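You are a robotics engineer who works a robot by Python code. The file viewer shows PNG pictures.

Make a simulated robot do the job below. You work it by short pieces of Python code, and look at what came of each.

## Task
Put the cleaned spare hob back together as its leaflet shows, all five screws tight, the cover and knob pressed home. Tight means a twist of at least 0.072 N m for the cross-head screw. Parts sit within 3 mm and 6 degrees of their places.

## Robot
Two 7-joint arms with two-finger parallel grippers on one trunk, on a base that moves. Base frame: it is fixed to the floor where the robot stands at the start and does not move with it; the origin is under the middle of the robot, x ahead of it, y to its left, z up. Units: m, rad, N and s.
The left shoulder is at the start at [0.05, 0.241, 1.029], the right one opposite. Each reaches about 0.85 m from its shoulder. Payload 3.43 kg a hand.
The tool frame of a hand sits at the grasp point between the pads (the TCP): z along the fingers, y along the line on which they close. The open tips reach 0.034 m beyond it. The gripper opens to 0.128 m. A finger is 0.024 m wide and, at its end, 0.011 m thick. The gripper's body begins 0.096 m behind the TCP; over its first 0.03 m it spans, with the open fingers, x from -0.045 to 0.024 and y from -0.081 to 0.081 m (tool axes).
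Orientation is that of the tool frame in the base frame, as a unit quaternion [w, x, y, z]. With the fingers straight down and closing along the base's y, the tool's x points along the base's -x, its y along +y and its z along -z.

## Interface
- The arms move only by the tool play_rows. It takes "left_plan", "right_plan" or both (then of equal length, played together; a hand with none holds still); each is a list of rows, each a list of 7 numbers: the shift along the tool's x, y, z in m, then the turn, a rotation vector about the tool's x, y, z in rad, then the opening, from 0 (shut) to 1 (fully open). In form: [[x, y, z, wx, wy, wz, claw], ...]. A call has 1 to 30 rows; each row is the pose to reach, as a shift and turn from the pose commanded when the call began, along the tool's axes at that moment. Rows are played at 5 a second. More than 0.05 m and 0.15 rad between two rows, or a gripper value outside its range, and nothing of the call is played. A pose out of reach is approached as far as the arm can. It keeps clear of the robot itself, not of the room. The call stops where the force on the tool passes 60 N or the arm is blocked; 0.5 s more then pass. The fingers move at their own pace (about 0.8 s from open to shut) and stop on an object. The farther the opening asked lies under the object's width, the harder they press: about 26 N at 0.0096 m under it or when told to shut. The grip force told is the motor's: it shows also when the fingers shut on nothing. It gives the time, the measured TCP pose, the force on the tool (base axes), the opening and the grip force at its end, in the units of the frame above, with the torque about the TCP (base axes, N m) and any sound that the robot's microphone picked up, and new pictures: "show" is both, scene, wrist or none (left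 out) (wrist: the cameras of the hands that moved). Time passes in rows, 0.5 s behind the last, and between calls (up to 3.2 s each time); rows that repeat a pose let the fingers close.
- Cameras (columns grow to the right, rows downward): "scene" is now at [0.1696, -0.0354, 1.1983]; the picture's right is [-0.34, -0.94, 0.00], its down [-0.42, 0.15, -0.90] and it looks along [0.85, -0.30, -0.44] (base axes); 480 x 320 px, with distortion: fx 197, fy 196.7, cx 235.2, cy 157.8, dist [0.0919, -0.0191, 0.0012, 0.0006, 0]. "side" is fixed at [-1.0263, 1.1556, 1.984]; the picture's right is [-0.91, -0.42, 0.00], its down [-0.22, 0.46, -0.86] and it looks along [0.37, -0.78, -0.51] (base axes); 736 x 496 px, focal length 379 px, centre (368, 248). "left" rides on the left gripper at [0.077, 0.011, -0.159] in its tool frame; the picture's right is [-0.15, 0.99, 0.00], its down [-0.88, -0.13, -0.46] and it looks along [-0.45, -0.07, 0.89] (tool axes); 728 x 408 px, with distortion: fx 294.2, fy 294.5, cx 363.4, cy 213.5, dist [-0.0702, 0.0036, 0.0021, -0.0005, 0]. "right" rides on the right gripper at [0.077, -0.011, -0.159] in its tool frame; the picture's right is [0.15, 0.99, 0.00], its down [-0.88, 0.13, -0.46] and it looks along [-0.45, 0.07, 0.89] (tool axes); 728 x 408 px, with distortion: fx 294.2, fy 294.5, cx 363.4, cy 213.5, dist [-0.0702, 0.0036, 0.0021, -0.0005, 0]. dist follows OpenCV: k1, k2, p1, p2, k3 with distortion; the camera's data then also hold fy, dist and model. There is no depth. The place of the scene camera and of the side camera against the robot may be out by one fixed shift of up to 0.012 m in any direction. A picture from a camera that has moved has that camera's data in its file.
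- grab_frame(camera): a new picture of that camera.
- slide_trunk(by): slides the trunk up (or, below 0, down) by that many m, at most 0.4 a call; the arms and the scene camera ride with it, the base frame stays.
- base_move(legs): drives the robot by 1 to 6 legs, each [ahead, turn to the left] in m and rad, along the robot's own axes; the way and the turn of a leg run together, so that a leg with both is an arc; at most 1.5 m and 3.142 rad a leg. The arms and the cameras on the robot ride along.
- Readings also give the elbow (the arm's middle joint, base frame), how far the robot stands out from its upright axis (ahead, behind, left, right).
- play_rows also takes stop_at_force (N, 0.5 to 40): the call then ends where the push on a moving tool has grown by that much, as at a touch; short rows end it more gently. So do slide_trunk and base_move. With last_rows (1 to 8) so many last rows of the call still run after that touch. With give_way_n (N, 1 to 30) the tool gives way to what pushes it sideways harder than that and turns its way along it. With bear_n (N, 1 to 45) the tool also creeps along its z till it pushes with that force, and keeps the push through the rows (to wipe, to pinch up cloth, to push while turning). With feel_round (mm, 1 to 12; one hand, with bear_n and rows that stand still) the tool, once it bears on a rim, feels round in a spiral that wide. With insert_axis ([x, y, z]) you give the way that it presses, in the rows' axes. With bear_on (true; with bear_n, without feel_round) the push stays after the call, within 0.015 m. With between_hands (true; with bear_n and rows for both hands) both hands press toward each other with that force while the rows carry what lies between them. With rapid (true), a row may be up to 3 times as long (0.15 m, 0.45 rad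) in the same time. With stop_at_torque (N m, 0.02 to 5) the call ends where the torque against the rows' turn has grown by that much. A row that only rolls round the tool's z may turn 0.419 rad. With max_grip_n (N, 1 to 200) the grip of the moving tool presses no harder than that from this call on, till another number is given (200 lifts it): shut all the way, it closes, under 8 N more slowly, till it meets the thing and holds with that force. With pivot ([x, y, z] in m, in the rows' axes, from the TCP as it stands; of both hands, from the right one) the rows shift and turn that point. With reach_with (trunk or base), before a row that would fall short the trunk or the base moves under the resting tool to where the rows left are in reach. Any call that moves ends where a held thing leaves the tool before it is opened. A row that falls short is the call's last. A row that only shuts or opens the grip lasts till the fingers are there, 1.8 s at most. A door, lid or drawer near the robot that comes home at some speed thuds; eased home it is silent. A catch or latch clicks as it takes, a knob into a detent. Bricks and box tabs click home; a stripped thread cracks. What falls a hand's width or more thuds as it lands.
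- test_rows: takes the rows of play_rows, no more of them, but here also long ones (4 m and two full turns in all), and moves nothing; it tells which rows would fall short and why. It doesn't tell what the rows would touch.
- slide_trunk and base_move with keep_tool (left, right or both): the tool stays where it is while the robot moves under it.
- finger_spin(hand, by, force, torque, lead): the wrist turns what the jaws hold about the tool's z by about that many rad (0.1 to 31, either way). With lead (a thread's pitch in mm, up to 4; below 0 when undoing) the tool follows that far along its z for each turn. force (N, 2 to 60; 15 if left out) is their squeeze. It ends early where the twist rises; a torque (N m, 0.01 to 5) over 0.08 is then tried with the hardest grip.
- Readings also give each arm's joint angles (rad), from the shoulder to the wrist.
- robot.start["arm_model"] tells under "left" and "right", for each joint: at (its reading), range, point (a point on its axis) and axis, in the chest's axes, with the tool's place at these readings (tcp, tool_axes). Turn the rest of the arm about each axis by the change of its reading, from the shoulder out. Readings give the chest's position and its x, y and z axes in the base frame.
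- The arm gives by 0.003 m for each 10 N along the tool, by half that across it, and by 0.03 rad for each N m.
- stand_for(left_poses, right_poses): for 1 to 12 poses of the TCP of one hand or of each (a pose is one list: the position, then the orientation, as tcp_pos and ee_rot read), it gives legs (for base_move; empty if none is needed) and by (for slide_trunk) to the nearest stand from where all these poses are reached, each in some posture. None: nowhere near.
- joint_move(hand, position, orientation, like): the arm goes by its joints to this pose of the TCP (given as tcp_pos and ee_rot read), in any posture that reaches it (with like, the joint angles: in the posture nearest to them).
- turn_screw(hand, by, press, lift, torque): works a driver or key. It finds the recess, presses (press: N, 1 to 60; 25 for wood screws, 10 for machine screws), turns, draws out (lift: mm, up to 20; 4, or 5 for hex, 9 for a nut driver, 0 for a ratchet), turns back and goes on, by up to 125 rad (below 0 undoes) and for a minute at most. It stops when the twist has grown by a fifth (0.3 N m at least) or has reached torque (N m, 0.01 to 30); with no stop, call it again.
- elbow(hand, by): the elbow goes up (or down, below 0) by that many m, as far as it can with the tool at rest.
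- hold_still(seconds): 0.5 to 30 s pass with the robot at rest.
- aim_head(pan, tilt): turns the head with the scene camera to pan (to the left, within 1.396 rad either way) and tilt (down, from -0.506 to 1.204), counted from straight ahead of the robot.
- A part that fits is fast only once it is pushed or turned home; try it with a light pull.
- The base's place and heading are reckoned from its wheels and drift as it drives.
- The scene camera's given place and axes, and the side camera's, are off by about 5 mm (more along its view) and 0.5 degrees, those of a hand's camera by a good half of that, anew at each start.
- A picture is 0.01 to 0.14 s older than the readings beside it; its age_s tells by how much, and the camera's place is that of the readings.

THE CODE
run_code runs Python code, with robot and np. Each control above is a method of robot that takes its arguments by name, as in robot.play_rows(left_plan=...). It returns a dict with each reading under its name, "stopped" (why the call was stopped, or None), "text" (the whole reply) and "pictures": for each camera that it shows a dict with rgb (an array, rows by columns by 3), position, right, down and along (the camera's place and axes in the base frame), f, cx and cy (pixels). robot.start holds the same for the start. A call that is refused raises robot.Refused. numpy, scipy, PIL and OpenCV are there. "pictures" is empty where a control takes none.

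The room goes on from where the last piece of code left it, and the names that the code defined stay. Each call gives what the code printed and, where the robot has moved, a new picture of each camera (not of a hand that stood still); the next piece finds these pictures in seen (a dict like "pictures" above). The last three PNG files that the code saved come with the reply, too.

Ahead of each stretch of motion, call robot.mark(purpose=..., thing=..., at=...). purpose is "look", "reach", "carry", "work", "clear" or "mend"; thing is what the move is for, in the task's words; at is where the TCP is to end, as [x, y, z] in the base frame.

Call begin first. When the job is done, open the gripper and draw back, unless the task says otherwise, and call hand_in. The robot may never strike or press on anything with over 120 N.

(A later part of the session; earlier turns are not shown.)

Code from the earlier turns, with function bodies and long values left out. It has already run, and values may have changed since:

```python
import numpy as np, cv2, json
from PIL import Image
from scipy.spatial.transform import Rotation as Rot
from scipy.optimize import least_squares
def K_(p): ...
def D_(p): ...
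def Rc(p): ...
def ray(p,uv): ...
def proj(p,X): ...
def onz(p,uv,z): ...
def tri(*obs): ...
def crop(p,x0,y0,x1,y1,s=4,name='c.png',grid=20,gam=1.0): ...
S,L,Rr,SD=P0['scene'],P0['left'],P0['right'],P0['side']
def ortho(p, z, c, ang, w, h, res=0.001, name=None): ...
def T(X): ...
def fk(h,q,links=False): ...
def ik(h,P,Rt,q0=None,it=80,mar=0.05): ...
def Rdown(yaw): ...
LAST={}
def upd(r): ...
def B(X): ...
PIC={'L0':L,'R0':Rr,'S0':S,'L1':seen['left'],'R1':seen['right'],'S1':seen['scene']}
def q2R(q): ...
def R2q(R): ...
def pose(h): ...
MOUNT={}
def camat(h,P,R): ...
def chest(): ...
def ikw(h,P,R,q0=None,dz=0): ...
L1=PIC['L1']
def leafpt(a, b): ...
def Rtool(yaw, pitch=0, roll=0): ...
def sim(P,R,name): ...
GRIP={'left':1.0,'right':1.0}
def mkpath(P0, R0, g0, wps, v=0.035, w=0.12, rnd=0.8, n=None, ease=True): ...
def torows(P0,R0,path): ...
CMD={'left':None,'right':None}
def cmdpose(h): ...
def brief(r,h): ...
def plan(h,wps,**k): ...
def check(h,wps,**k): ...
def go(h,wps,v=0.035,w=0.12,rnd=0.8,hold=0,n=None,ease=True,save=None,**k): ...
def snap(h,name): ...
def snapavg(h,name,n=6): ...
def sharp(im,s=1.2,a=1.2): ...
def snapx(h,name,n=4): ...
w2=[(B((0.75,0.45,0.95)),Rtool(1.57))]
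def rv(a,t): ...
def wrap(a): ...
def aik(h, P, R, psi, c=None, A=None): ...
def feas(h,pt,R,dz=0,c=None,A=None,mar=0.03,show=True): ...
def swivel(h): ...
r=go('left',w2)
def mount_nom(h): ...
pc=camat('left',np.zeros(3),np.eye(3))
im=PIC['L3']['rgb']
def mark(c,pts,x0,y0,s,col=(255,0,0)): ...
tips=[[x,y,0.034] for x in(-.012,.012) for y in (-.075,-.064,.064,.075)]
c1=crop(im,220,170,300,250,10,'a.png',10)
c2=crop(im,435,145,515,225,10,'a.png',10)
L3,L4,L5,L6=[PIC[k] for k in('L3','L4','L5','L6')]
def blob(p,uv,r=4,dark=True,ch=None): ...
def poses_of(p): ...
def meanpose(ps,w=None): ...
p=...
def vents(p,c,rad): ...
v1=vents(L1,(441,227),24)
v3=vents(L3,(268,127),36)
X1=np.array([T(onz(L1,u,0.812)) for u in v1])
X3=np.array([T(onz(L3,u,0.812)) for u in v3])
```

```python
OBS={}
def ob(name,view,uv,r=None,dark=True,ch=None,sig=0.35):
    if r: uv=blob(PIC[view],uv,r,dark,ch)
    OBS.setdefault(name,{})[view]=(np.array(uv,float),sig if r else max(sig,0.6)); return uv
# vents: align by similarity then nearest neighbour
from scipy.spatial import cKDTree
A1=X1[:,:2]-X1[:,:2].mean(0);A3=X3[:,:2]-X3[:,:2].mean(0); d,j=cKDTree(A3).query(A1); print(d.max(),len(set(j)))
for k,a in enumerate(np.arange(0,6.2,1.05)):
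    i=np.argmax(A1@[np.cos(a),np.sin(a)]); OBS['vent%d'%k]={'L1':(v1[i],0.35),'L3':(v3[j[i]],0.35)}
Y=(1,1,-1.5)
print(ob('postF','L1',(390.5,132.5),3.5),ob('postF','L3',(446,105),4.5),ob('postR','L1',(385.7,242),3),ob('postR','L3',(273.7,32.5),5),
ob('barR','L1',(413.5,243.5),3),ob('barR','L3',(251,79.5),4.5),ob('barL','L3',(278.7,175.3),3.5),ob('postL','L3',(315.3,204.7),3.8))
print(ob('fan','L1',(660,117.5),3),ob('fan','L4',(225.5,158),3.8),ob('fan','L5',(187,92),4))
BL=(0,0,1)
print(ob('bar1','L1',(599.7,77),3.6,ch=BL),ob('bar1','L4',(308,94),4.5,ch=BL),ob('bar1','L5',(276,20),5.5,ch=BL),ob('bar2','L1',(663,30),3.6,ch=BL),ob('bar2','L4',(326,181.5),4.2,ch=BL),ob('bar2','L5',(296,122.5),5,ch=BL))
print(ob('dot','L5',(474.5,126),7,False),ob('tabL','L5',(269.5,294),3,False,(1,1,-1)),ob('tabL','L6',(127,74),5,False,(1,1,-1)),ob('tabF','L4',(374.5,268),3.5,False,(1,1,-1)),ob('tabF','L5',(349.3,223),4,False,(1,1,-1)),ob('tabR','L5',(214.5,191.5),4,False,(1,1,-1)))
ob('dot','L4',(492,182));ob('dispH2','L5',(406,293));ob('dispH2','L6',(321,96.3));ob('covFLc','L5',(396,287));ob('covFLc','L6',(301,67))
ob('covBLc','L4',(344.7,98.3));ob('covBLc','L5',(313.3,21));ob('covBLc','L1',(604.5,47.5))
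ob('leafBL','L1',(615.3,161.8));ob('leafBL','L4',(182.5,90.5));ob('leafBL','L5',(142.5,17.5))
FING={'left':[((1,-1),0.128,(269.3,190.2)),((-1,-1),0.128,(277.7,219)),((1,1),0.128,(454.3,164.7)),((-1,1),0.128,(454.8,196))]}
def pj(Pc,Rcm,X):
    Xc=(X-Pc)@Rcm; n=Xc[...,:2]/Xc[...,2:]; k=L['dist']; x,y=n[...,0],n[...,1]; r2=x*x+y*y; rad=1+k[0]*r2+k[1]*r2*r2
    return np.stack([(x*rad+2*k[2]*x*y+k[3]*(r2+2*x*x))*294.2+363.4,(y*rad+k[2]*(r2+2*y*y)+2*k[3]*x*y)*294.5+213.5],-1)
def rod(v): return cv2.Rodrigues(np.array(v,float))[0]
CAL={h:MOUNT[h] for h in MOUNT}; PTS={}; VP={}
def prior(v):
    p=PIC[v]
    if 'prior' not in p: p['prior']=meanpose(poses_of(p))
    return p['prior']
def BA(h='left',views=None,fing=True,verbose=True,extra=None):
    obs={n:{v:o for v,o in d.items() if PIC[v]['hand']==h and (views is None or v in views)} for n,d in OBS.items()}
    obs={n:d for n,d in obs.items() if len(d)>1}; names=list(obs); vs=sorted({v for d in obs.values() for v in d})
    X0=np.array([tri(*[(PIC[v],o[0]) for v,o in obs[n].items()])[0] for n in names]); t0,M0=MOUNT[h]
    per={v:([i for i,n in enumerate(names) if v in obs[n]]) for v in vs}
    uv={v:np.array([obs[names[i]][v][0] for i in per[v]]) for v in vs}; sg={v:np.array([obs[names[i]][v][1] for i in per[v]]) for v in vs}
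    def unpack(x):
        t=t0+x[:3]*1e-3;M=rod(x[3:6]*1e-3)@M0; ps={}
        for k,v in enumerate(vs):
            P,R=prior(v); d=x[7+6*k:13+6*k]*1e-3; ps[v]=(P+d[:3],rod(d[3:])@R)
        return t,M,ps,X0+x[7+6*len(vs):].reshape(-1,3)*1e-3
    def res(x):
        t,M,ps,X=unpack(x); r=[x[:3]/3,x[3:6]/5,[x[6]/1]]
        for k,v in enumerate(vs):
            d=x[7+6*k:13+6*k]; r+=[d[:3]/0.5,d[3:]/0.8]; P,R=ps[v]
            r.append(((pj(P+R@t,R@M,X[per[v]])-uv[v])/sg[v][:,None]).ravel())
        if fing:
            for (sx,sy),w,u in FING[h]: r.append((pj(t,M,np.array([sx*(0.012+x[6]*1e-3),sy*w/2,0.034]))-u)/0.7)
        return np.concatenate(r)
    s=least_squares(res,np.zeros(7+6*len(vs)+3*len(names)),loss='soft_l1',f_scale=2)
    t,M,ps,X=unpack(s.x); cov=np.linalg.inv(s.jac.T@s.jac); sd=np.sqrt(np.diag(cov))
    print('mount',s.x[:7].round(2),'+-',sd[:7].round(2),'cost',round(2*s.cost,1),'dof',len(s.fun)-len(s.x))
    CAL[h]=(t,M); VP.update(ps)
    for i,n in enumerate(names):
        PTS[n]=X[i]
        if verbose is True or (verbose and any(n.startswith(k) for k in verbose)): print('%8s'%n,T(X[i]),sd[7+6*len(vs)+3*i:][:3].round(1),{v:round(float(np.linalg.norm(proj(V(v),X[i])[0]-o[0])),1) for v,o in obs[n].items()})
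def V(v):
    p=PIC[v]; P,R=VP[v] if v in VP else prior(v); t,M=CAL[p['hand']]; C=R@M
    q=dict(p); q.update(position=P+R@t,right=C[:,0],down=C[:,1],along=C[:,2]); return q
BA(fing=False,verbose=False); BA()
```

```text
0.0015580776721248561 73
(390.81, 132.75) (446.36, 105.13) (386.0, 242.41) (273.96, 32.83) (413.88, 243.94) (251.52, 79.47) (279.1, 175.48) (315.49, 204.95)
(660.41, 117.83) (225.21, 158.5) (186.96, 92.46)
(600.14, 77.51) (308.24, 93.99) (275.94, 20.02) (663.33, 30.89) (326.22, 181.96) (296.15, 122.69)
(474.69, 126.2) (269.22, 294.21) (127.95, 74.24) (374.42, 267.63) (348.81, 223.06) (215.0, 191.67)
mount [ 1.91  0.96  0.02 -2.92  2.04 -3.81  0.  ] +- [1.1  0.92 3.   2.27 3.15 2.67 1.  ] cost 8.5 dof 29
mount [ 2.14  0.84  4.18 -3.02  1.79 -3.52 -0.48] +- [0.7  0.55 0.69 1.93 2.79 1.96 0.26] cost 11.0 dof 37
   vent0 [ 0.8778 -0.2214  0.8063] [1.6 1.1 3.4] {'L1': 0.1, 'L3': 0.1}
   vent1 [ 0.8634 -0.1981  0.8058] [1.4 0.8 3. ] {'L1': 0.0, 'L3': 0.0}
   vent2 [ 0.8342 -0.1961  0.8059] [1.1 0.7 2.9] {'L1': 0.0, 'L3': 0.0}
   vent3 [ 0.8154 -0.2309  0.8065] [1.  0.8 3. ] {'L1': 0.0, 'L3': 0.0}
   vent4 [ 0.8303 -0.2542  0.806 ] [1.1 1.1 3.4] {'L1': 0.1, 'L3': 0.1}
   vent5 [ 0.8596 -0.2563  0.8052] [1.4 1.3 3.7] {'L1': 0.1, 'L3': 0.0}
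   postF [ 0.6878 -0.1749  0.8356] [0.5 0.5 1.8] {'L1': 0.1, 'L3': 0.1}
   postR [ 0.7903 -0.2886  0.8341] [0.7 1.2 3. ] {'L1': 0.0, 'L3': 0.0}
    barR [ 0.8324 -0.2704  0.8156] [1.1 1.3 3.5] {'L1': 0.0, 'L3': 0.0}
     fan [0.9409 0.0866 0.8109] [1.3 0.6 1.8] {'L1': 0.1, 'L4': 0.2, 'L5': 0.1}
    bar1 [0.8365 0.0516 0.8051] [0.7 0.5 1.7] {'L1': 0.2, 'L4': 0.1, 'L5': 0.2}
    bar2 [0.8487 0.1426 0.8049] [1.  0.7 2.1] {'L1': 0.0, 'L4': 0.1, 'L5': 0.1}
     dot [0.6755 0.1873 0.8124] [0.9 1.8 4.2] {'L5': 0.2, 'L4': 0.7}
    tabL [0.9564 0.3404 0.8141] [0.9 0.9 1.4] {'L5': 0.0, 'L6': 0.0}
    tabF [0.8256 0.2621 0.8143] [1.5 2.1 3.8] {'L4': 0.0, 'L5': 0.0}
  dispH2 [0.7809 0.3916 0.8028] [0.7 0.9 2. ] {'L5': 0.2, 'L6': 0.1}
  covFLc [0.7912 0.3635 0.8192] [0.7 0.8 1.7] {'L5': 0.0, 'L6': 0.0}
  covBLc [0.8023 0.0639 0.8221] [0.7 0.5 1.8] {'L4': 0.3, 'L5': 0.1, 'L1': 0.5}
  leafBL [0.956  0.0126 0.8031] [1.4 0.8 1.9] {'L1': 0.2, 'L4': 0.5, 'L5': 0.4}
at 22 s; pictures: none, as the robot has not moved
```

```python
def top(v,z,c,w,h,res=0.00025,ang=0.0,name=None,step=0.01,gam=1.0,shp=True,pts=None,frame=None):
    # top view in the table frame (or in frame=(origin,angle)); up = +first axis, left = +second axis
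    p=V(v) if isinstance(v,str) else v
    if shp: p=dict(p); p['rgb']=sharp(p['rgb'],1.0,0.8)
    o,a=(np.zeros(2),0.0) if frame is None else (np.array(frame[0][:2]),frame[1])
    ct=o+np.array([[np.cos(a),-np.sin(a)],[np.sin(a),np.cos(a)]])@np.array(c[:2])
    im=ortho(p,z,B((*ct,0))[:2],a-0.358,w,h,res)
    if gam!=1: im=(255*(im/255.)**gam).astype(np.uint8)
    im=np.ascontiguousarray(im); H,W=im.shape[:2]
    for k in np.arange(np.ceil((c[0]-h/2)/step),(c[0]+h/2)/step):
        y=int(round(H/2-(k*step-c[0])/res)); cv2.line(im,(0,y),(10,y),(255,0,255),1); cv2.putText(im,'%d'%round(k*step*1000),(12,y+4),0,.4,(255,0,255),1)
        for j in np.arange(np.ceil((c[1]-w/2)/step),(c[1]+w/2)/step):
            x=int(round(W/2-(j*step-c[1])/res)); cv2.circle(im,(x,y),1,(255,0,255),-1)
    for j in np.arange(np.ceil((c[1]-w/2)/step),(c[1]+w/2)/step):
        x=int(round(W/2-(j*step-c[1])/res)); cv2.line(im,(x,0),(x,10),(255,0,255),1); cv2.putText(im,'%d'%round(j*step*1000),(x-12,22),0,.4,(255,0,255),1)
    for q in (pts or []): cv2.drawMarker(im,(int(round(W/2-(q[1]-c[1])/res)),int(round(H/2-(q[0]-c[0])/res))),(0,255,255),cv2.MARKER_CROSS,12,1)
    if name: Image.fromarray(im).save(name)
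    return im
def OZ(v,uv,z): return T(onz(V(v),uv,z))
def TR(*o):
    X,e=tri(*[(V(v),uv) for v,uv in o]); return T(X),e
bR=OZ('L3',OBS['barR']['L3'][0],0.8165);bL=OZ('L3',OBS['barL']['L3'][0],0.8165);pL=OZ('L3',OBS['postL']['L3'][0],0.835);pR=OZ('L3',OBS['postR']['L3'][0],0.835);pF=OZ('L3',OBS['postF']['L3'][0],0.835)
print(bR,bL,np.linalg.norm(bR-bL),pL,pR,pF,np.linalg.norm(pL-pR),np.linalg.norm(pL-pF),np.linalg.norm(pR-pF))
print('ang',np.arctan2(*(bL-bR)[[1,0]])-np.pi/2,np.arctan2(*(pL-pR)[[1,0]])-np.pi/2,np.linalg.norm(PTS['bar1']-PTS['bar2']))
HOB=((pL+pR+pF)/3,np.arctan2(*(pL-pR)[[1,0]])-np.pi/2); print(HOB)
a=top('L1',0.855,(-0.02,0),0.28,0.33,0.0004,frame=HOB,step=0.02);b=top('L3',0.855,(-0.02,0),0.28,0.33,0.0004,frame=HOB,step=0.02)
Image.fromarray(np.hstack([a,b])).save('a.png')
a=top('L1',0.83,(0.11,0),0.16,0.06,0.000125,frame=HOB);b=top('L3',0.83,(0.11,0),0.16,0.06,0.000125,frame=HOB)
Image.fromarray(np.vstack([a,b])).save('b.png')
```

```text
[ 0.8321 -0.2702  0.8165] [ 0.8603 -0.1822  0.8165] 0.0924677580560234 [ 0.8373 -0.1431  0.835 ] [ 0.7901 -0.2884  0.835 ] [ 0.6876 -0.1748  0.835 ] 0.1528151524845723 0.1530050556722884 0.15302872851499374
ang -0.3102704696000511 -0.3137496322558371 0.09183630115038321
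(array([ 0.7717, -0.2021,  0.835 ]), np.float64(-0.3137496322558371))
at 22 s; pictures: a.png, b.png
```

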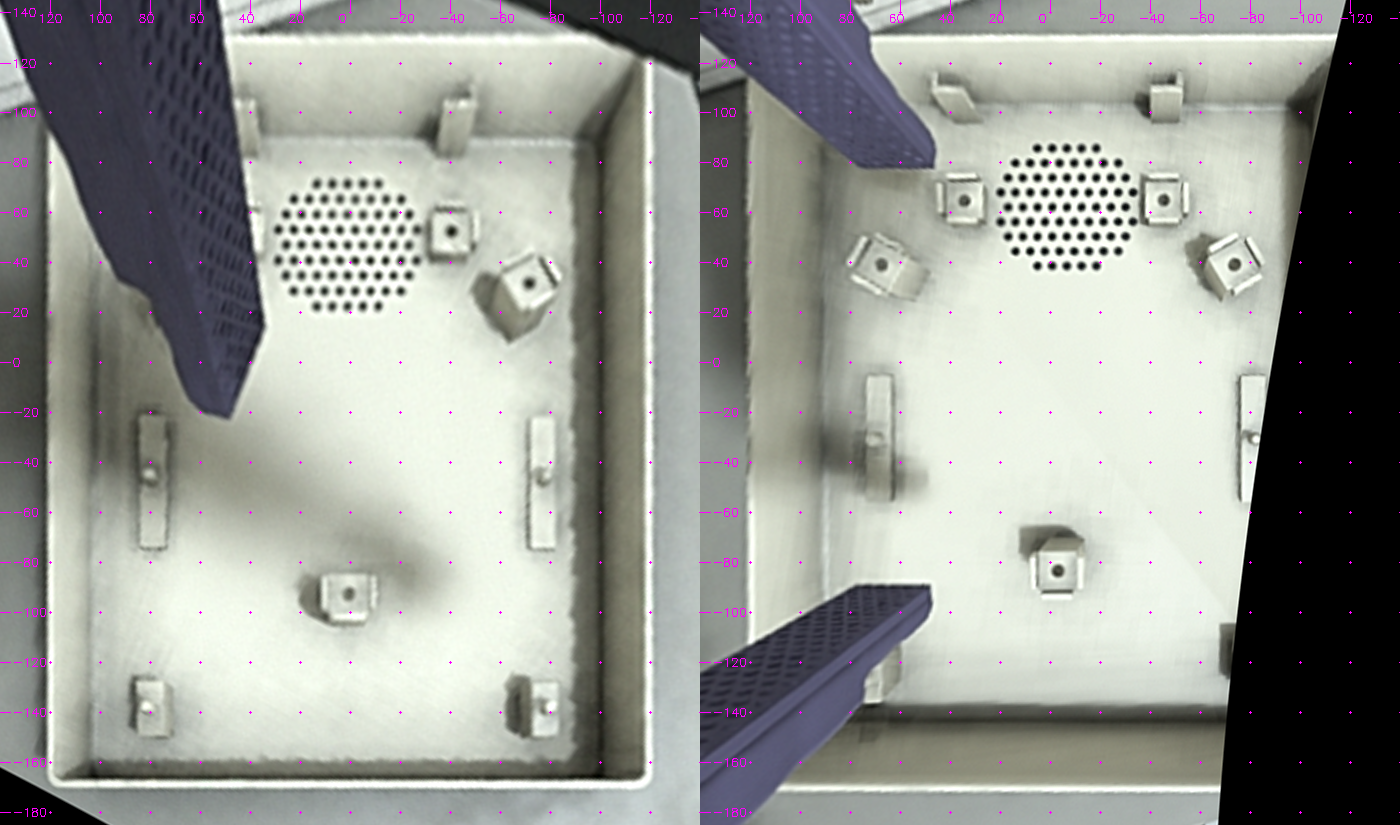

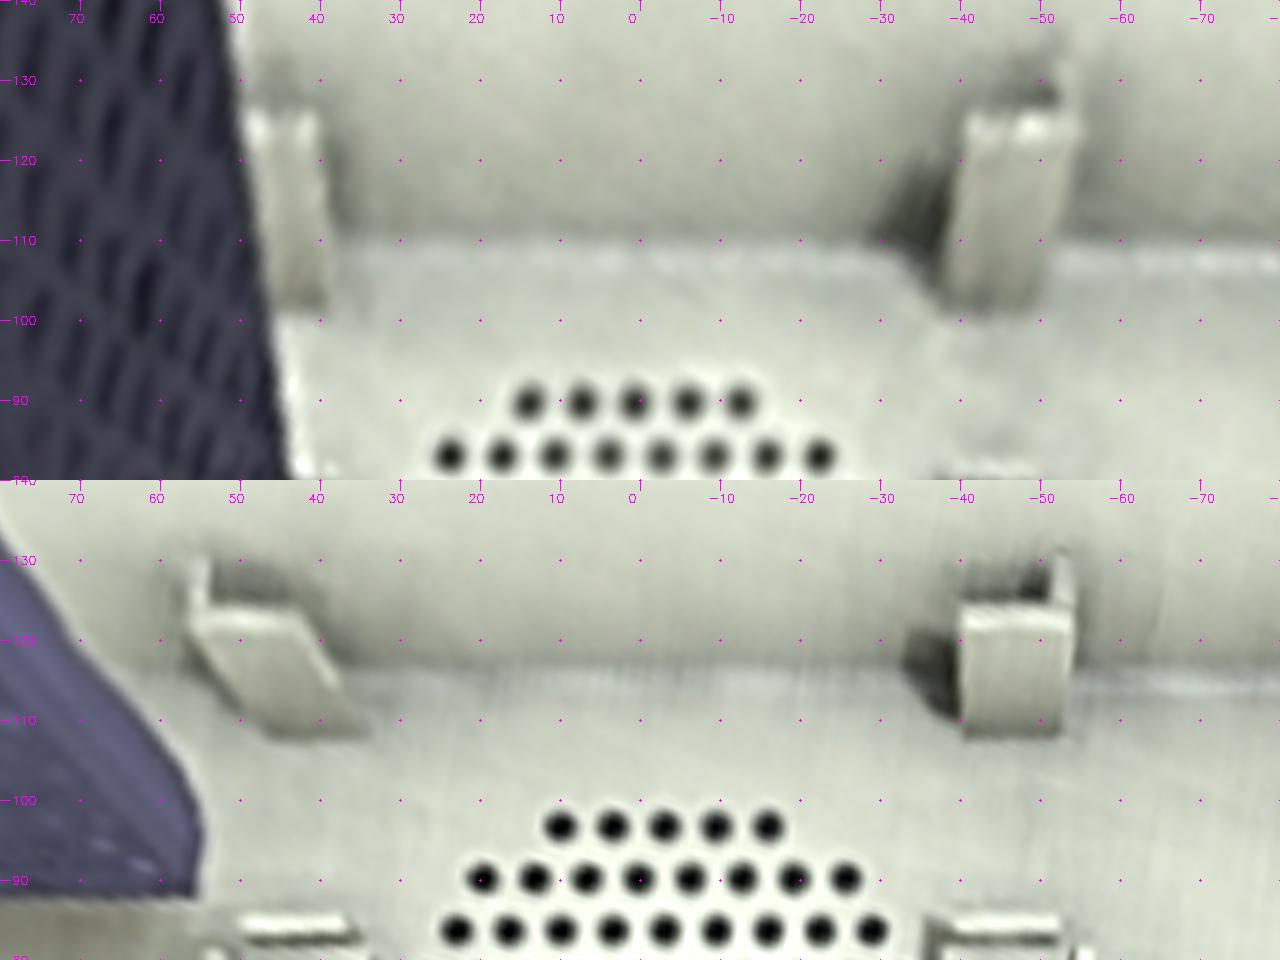

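```python
for z in (0.835,0.845,0.85): 
    a,b=OZ('L6',(468,159.5),z),OZ('L6',(480,256),z); print(z,a,b,np.linalg.norm(a-b))
print(OZ('L6',(465,228),0.803))
top('L6',0.806,(0.78,0.47),0.26,0.46,0.0004,name='a.png',step=0.02)
crop(sharp(L6['rgb']),430,140,520,270,8,'b.png',10);
wps=[(B((0.645,0.505,0.915)),Rtool(1.57),0.45)]
check('left',wps); check('left',wps+[(B((0.645,0.505,0.868)),Rtool(1.57),0.3)])
print(feas('left',(0.645,0.505,0.915),Rtool(1.57)))
```

```text
0.835 [0.6486 0.4645 0.835 ] [0.6328 0.5791 0.835 ] 0.11570196334452244
0.845 [0.6519 0.4611 0.845 ] [0.6367 0.5715 0.845 ] 0.11143206958608007
0.85 [0.6535 0.4594 0.85  ] [0.6386 0.5677 0.85  ] 0.10929712270685889
[0.6402 0.5597 0.803 ]
rows 6 my ik worst 0.0002 q end [ 1.74  2.52 -1.77  1.76 -1.72  1.5  -1.61]
  test: every row is in reach
rows 7 my ik worst 0.0001 q end [ 1.82  2.51 -1.91  1.72 -1.8   1.42 -1.62]
  test: every row is in reach
bb...Baaaaaa.......|....aaa.bbbbbbbbbb
at 22 s; pictures: scene, side, a.png, b.png
```

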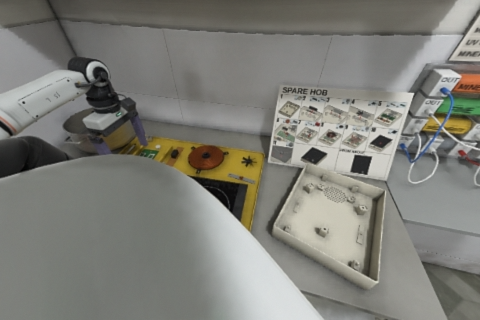

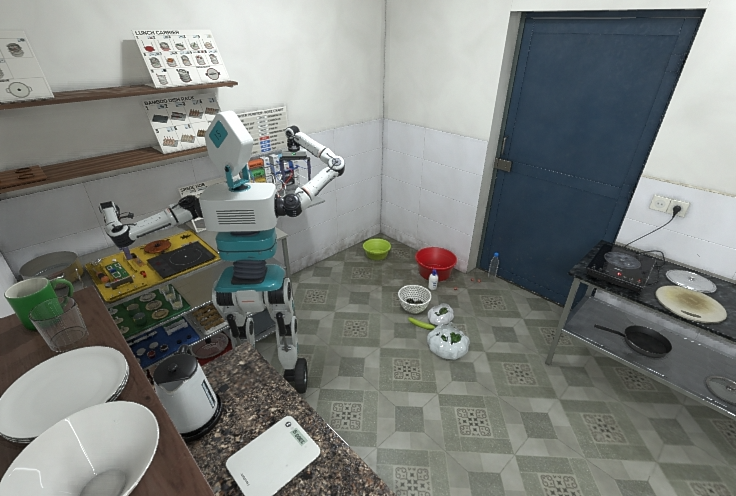

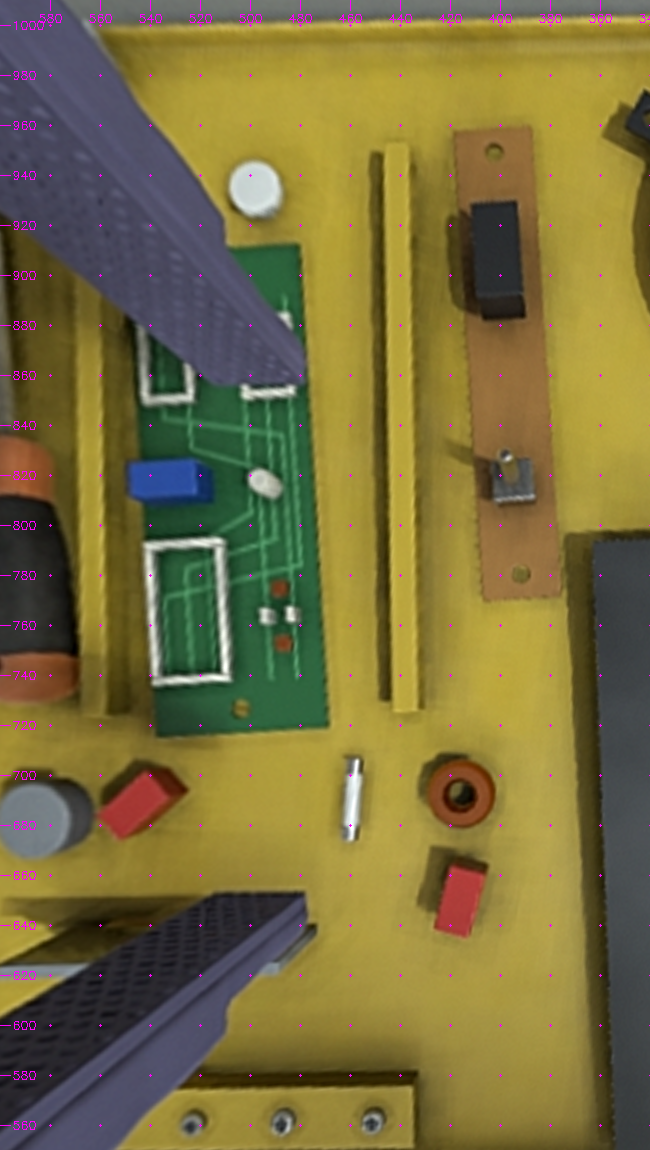

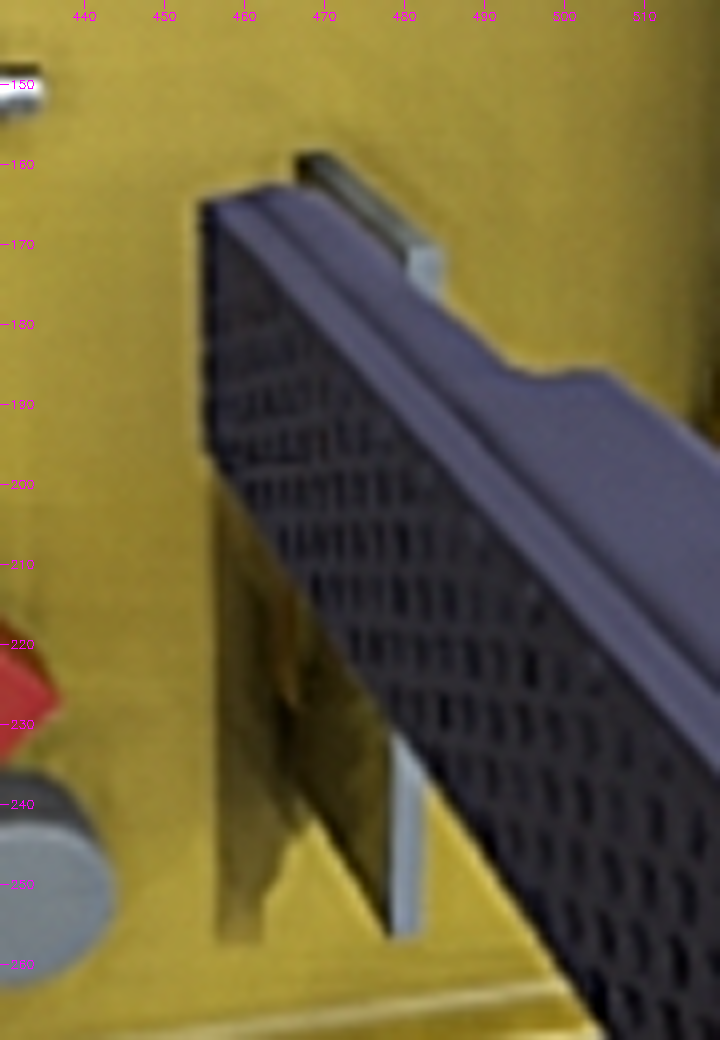

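```python
print(OZ('L6',(468.5,159),0.803),[OZ('L6',(482.5,170.5),z) for z in(0.838,0.843)],OZ('L6',(480,256.5),0.843))
wps=[(B((0.637,0.522,0.905)),Rtool(1.57),0.35)]
check('left',wps)
robot.mark(purpose='reach',thing='the grille',at=list(B((0.637,0.523,0.868))))
r=go('left',wps); p=snapx('left','L7')
crop(sharp(p['rgb']),180,0,560,310,4,'a.png');
```

```text
[0.6374 0.4748 0.803 ] [array([0.6353, 0.4764, 0.838 ]), array([0.6372, 0.4744, 0.843 ])] [0.6359 0.5737 0.843 ]
rows 7 my ik worst 0.0002 q end [ 1.66  2.52 -1.81  1.71 -1.67  1.4  -1.66]
  test: every row is in reach
left T [0.6373 0.5219 0.905 ] z [ 0.003 -0.007 -1.   ] xang 1.572 F [-0.3396 -0.2338 -0.1   ] M [0.0, 0.01, 0.0] w 0.0447 gf 0.0 q [1.847, 2.557, -1.768, 1.716, -1.798, 1.562, -1.693]
  stopped: None | left joints allow a turn about the tool's z of: [1.222, -4.712]
  err mm [ 0.3 -0.1  0. ] rot [-0.0067 -0.0026  0.0017]
at 24 s; pictures: scene, left, side, a.png
```

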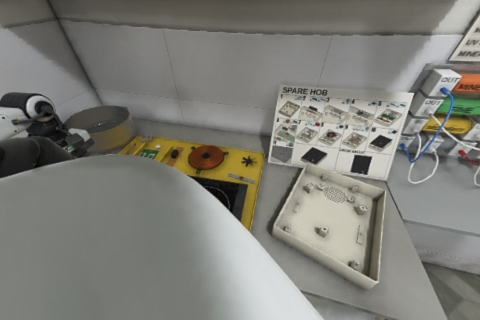

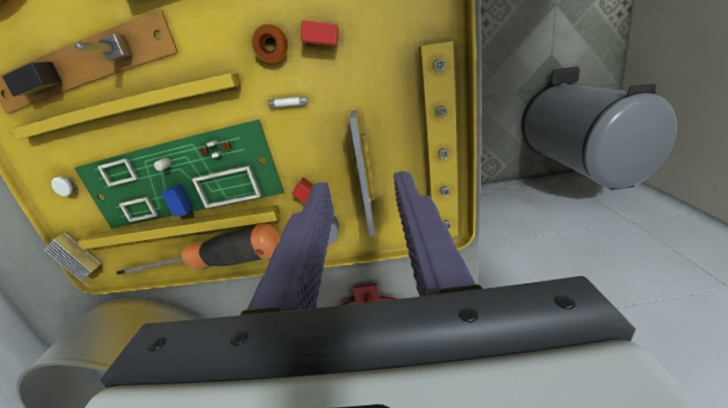

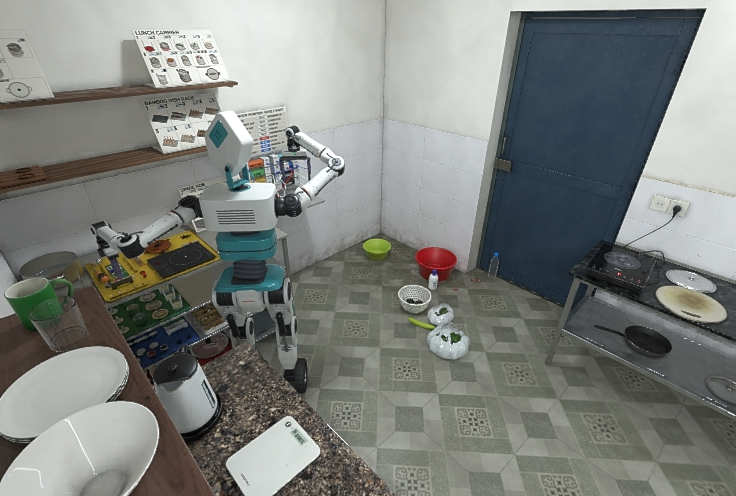

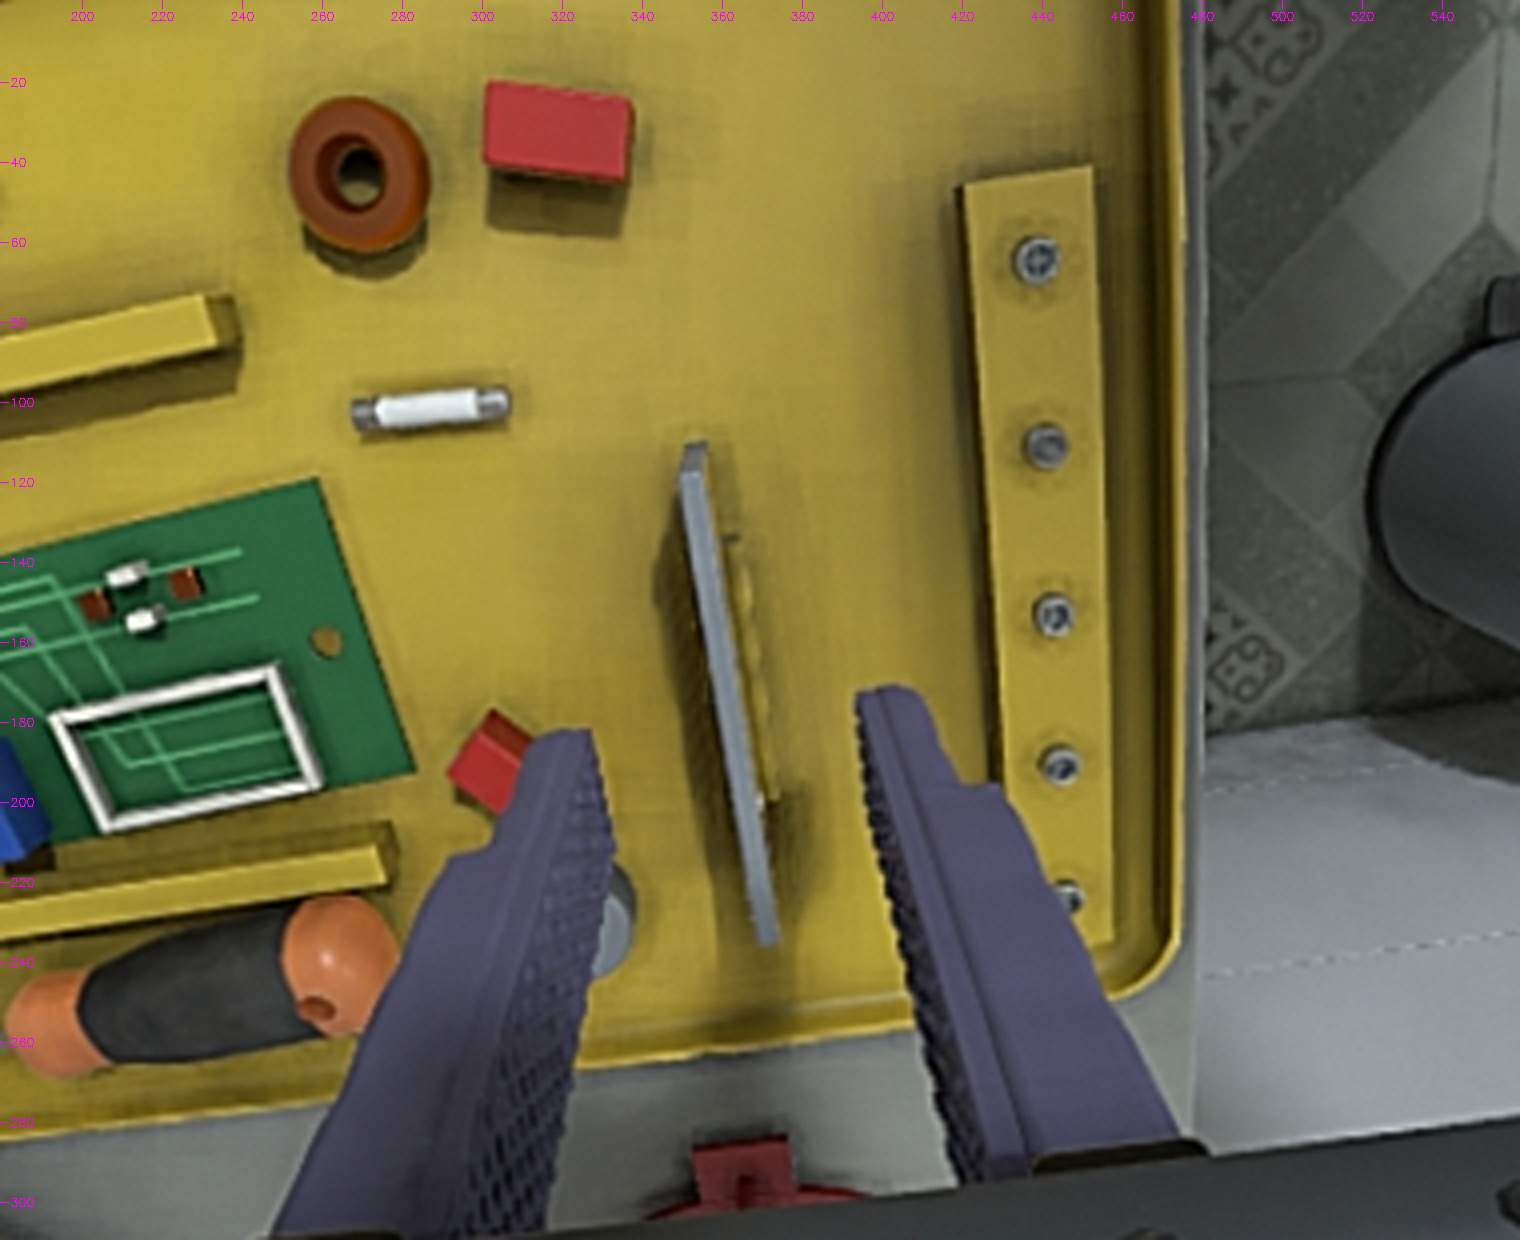

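```python
Yc=(1,0.3,-1)
print(ob('mbH1','L6',(388.5,195.5),4.5,False,(1,0,0)),ob('mbH1','L7',(261,159.5),5,False,(1,0,0)),ob('mbH2','L7',(102,197),4.5,False,(1,0,0)))
print(ob('dispH2','L6',(321,96.3),5.5,True,(1,-0.6,0)),ob('dispH2','L7',(158,34.5),6.5,True,(1,-0.6,0)),ob('dispH1','L6',(164,135),5,True,(1,-0.6,0)))
for k,(a,b) in enumerate([((542,128.5),(438.7,64)),((538.7,162),(441.3,110.5)),((535.5,192.5),(443,153))]):
    print(ob('scr%d'%k,'L6',a,6.5,False,(-.5,-.5,1)),ob('scr%d'%k,'L7',b,7.5,False,(-.5,-.5,1)))
print(ob('scr3','L7',(444.3,190.7),6.5,False,(-.5,-.5,1)))
ob('grN','L6',(482.5,170.5));ob('grN','L7',(352,117.5));ob('grF','L6',(480,256.5));ob('grF','L7',(371.7,235.5));ob('grNb','L6',(468.8,158.7));ob('grNb','L7',(353.5,109.7))
ob('mbC1','L6',(392,164));ob('mbC1','L7',(258.7,118.5));ob('mbC2','L6',(401,221));ob('mbC2','L7',(283.3,192.3))
FING['left']+=[((1,-1),0.0447,(327,181.7)),((1,1),0.0447,(393.2,172.3))]
BA(verbose=('scr','gr','mb','disp','post'))
```

```text
(388.31, 195.13) (261.54, 159.9) (101.15, 196.74)
(321.19, 96.46) (156.77, 33.95) (164.19, 135.24)
(542.08, 128.52) (438.79, 64.69)
(538.55, 161.98) (441.03, 111.1)
(535.71, 192.49) (443.19, 153.22)
(444.8, 190.86)
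mount [ 2.25  0.85  4.28 -2.86  1.   -3.63 -0.4 ] +- [0.64 0.49 0.66 1.85 2.58 1.78 0.23] cost 16.9 dof 52
   postF [ 0.6878 -0.1749  0.8357] [0.5 0.5 1.8] {'L1': 0.1, 'L3': 0.1}
   postR [ 0.7902 -0.2885  0.8345] [0.7 1.2 2.9] {'L1': 0.1, 'L3': 0.0}
  dispH2 [0.7809 0.3915 0.8043] [0.5 0.6 1.2] {'L5': 0.4, 'L6': 0.2, 'L7': 0.1}
    mbH1 [0.7272 0.5055 0.8009] [0.7 0.7 1.8] {'L6': 0.0, 'L7': 0.0}
    scr0 [0.567  0.4487 0.8145] [0.8 0.7 2.1] {'L6': 0.2, 'L7': 0.1}
    scr1 [0.5667 0.4836 0.8144] [0.7 0.9 2.2] {'L6': 0.0, 'L7': 0.0}
    scr2 [0.5662 0.5186 0.8149] [0.7 1.2 2.4] {'L6': 0.1, 'L7': 0.1}
     grN [0.6371 0.4749 0.8416] [0.5 0.8 2.1] {'L6': 0.1, 'L7': 0.0}
     grF [0.6358 0.5747 0.8418] [0.7 1.6 2.5] {'L6': 0.1, 'L7': 0.1}
    grNb [0.6372 0.4745 0.8023] [0.6 0.8 2.5] {'L6': 0.2, 'L7': 0.2}
    mbC1 [0.7194 0.4696 0.8009] [0.8 0.7 2.2] {'L6': 0.3, 'L7': 0.3}
    mbC2 [0.7156 0.5398 0.8012] [1.  1.1 2.5] {'L6': 0.4, 'L7': 0.3}
at 24 s; pictures: none, as the robot has not moved
```

```python
def est(h):
    p=robot.grab_frame(camera=h)['pictures'][h]; p.update(hand=h,tcp=pose(h),q=LAST[h+'_joint angles'],chest=chest())
    return meanpose(poses_of(p))
def sync(h,view=None):
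    CMD[h]=VP[view] if view in VP else est(h); return CMD[h]
def tip(pt,R,d=0.034):  # TCP for the fingertips' middle at table point pt
    return B(pt)-d*R[:,2]
def grip(h,g,n=1,**k):
    P,R=cmdpose(h); r=upd(robot.play_rows(**{h+'_plan':[[0,0,0,0,0,0,g]]*n},**k)); GRIP[h]=g; brief(r,h); return r
sync('left','L7')
R=Rtool(1.584); P=tip((0.6365,0.5248,0.8335),R)
check('left',[(P,R,0.2)])
r=go('left',[(P,R,0.2)],v=0.015)
r=grip('left',0.0)
p=snapx('left','L8'); print(T(prior('L8')[0]))
robot.mark(purpose='carry',thing='the grille',at=list(B((0.89,-0.24,0.89))))
r=go('left',[(P+[0,0,0.045],R)],v=0.015)
p=snapx('left','L9')
a=crop(sharp(PIC['L8']['rgb']),300,90,430,290,6,'a.png',10);b=crop(sharp(p['rgb']),300,90,430,290,6,'a.png',10);Image.fromarray(np.hstack([a,b])).save('a.png')
```

```text
rows 3 my ik worst 0.0001 q end [ 1.71  2.5  -1.92  1.67 -1.71  1.32 -1.66]
  test: every row is in reach
left T [0.6354 0.5271 0.8687] z [-0.006 -0.001 -1.   ] xang 1.583 F [-0.0822 -0.3511  0.9   ] M [-0.01, 0.02, 0.0] w 0.0302 gf 0.1 q [1.733, 2.513, -1.902, 1.669, -1.728, 1.358, -1.67]
  stopped: None | left joints allow a turn about the tool's z of: [1.222, -4.712]
  err mm [-1.1  2.3  1.2] rot [-0.001   0.0056 -0.0006]
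left T [0.6354 0.5254 0.8693] z [-0.001 -0.002 -1.   ] xang 1.583 F [ 0.5498 -0.3281  0.4   ] M [-0.05, -0.09, 0.02] w 0.0039 gf 26.2 q [1.735, 2.513, -1.902, 1.669, -1.728, 1.354, -1.67]
  stopped: None | left joints allow a turn about the tool's z of: [1.222, -4.712]
[0.6362 0.5259 0.8691]
left T [0.6363 0.5254 0.9142] z [-0.006 -0.001 -1.   ] xang 1.583 F [-0.1873 -0.0701 -0.1   ] M [0.0, 0.01, 0.0] w 0.004 gf 25.8 q [1.55, 2.499, -1.801, 1.709, -1.587, 1.333, -1.655]
  stopped: None | left joints allow a turn about the tool's z of: [1.222, -4.712]
  err mm [-0.2  0.6  1.7] rot [-0.001   0.0056 -0.0006]
at 28 s; pictures: scene, left, side, a.png
```

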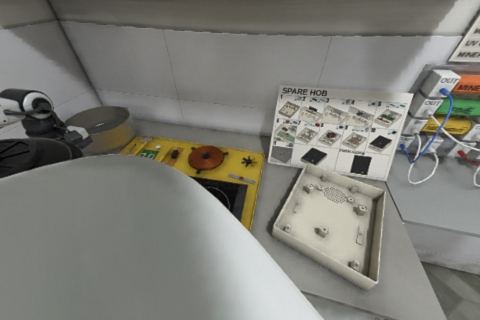

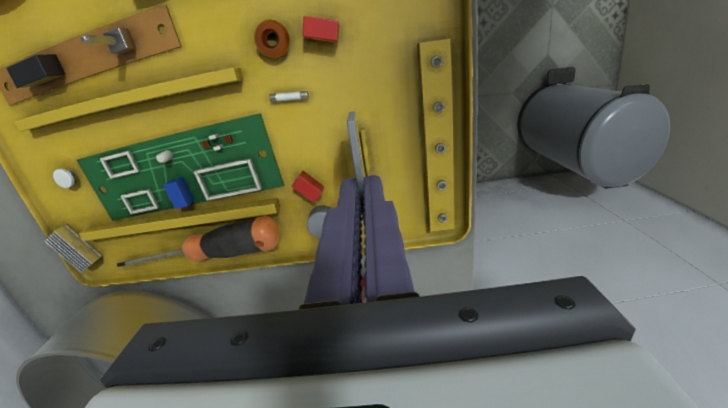

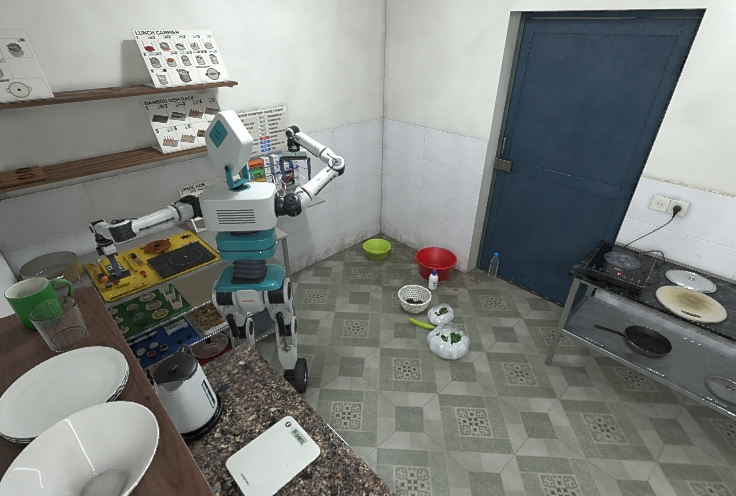

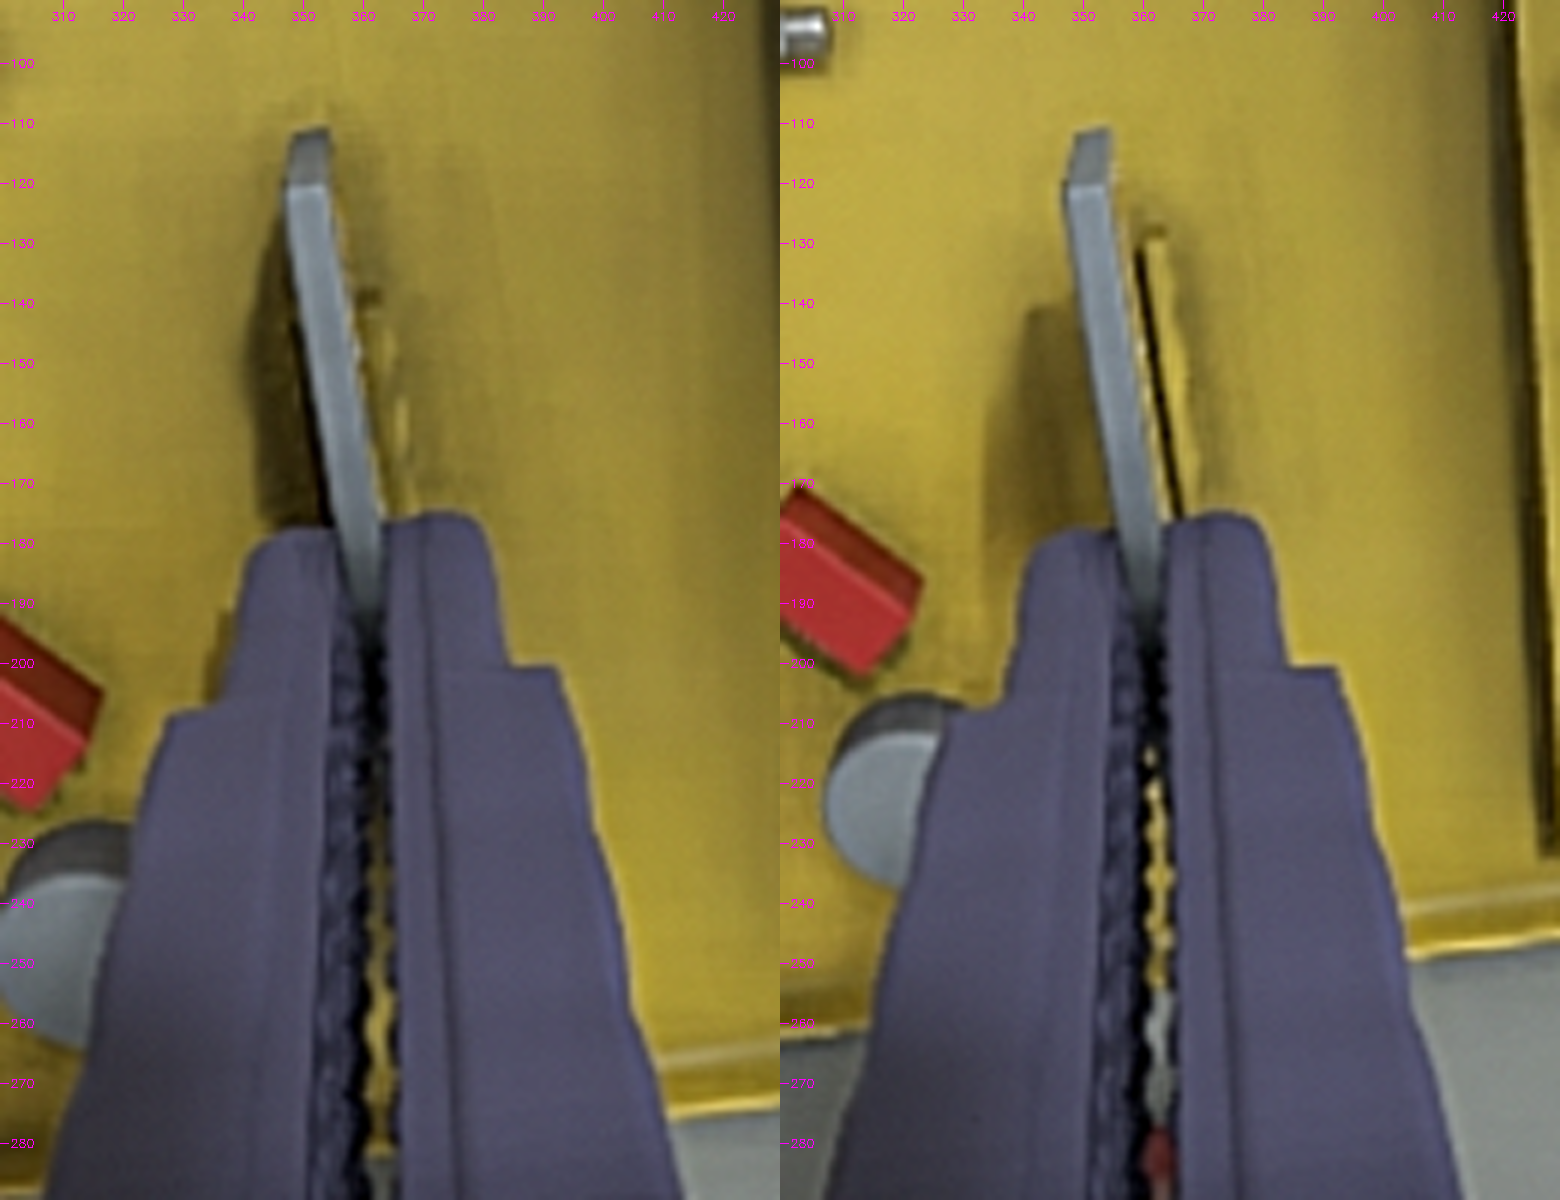

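```python
def Hb(a,b,z):
    o,t=HOB; return np.array([o[0]+a*np.cos(t)-b*np.sin(t),o[1]+a*np.sin(t)+b*np.cos(t),z])
def toH(X):
    o,t=HOB; d=np.array(X[:2])-o[:2]; return np.array([d[0]*np.cos(t)+d[1]*np.sin(t),-d[0]*np.sin(t)+d[1]*np.cos(t),X[2]])
def check(h,wps,**k):
    path,rows=plan(h,wps,**k)
    rr=rows if len(rows)<=30 else [rows[i] for i in np.linspace(0,len(rows)-1,30).round().astype(int)]
    t=robot.test_rows(**{h+'_plan':rr}); ok='every row is in reach' in t['text']
    if not ok: print('TEST',len(rows),t['text'][:700])
    return ok
def mv(h,wps,**k):
    kk={x:k[x] for x in('v','w','rnd','n','ease') if x in k}
    if not check(h,wps,**kk): raise RuntimeError('not in reach')
    return go(h,wps,**k)
Rg=Rtool(HOB[1]+np.pi/2)
wps=[(B((0.72,0.42,0.945)),Rtool(1.55)),(B((0.82,0.05,0.95)),Rtool(1.35)),(B(Hb(0.121,0.001,0.935)),Rg)]
print(Hb(0.121,0.001,0.935),check('left',wps))
```

```text
TEST 26 left hand would fall short: row 25, 26 (row 25: the arm is stretched; short by 0.025 m and 0.0 rad; no clear posture reaches the last pose from here; it does with the base 0.1 m ahead and 0.0 to the left; it does with the tool turned by [-0.332, -0.419, 0.0] rad about the base axes; with reach_with the robot looks for a place from which the rows are in reach)
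[ 0.8871 -0.2385  0.935 ] False
at 28 s; pictures: scene, side
```

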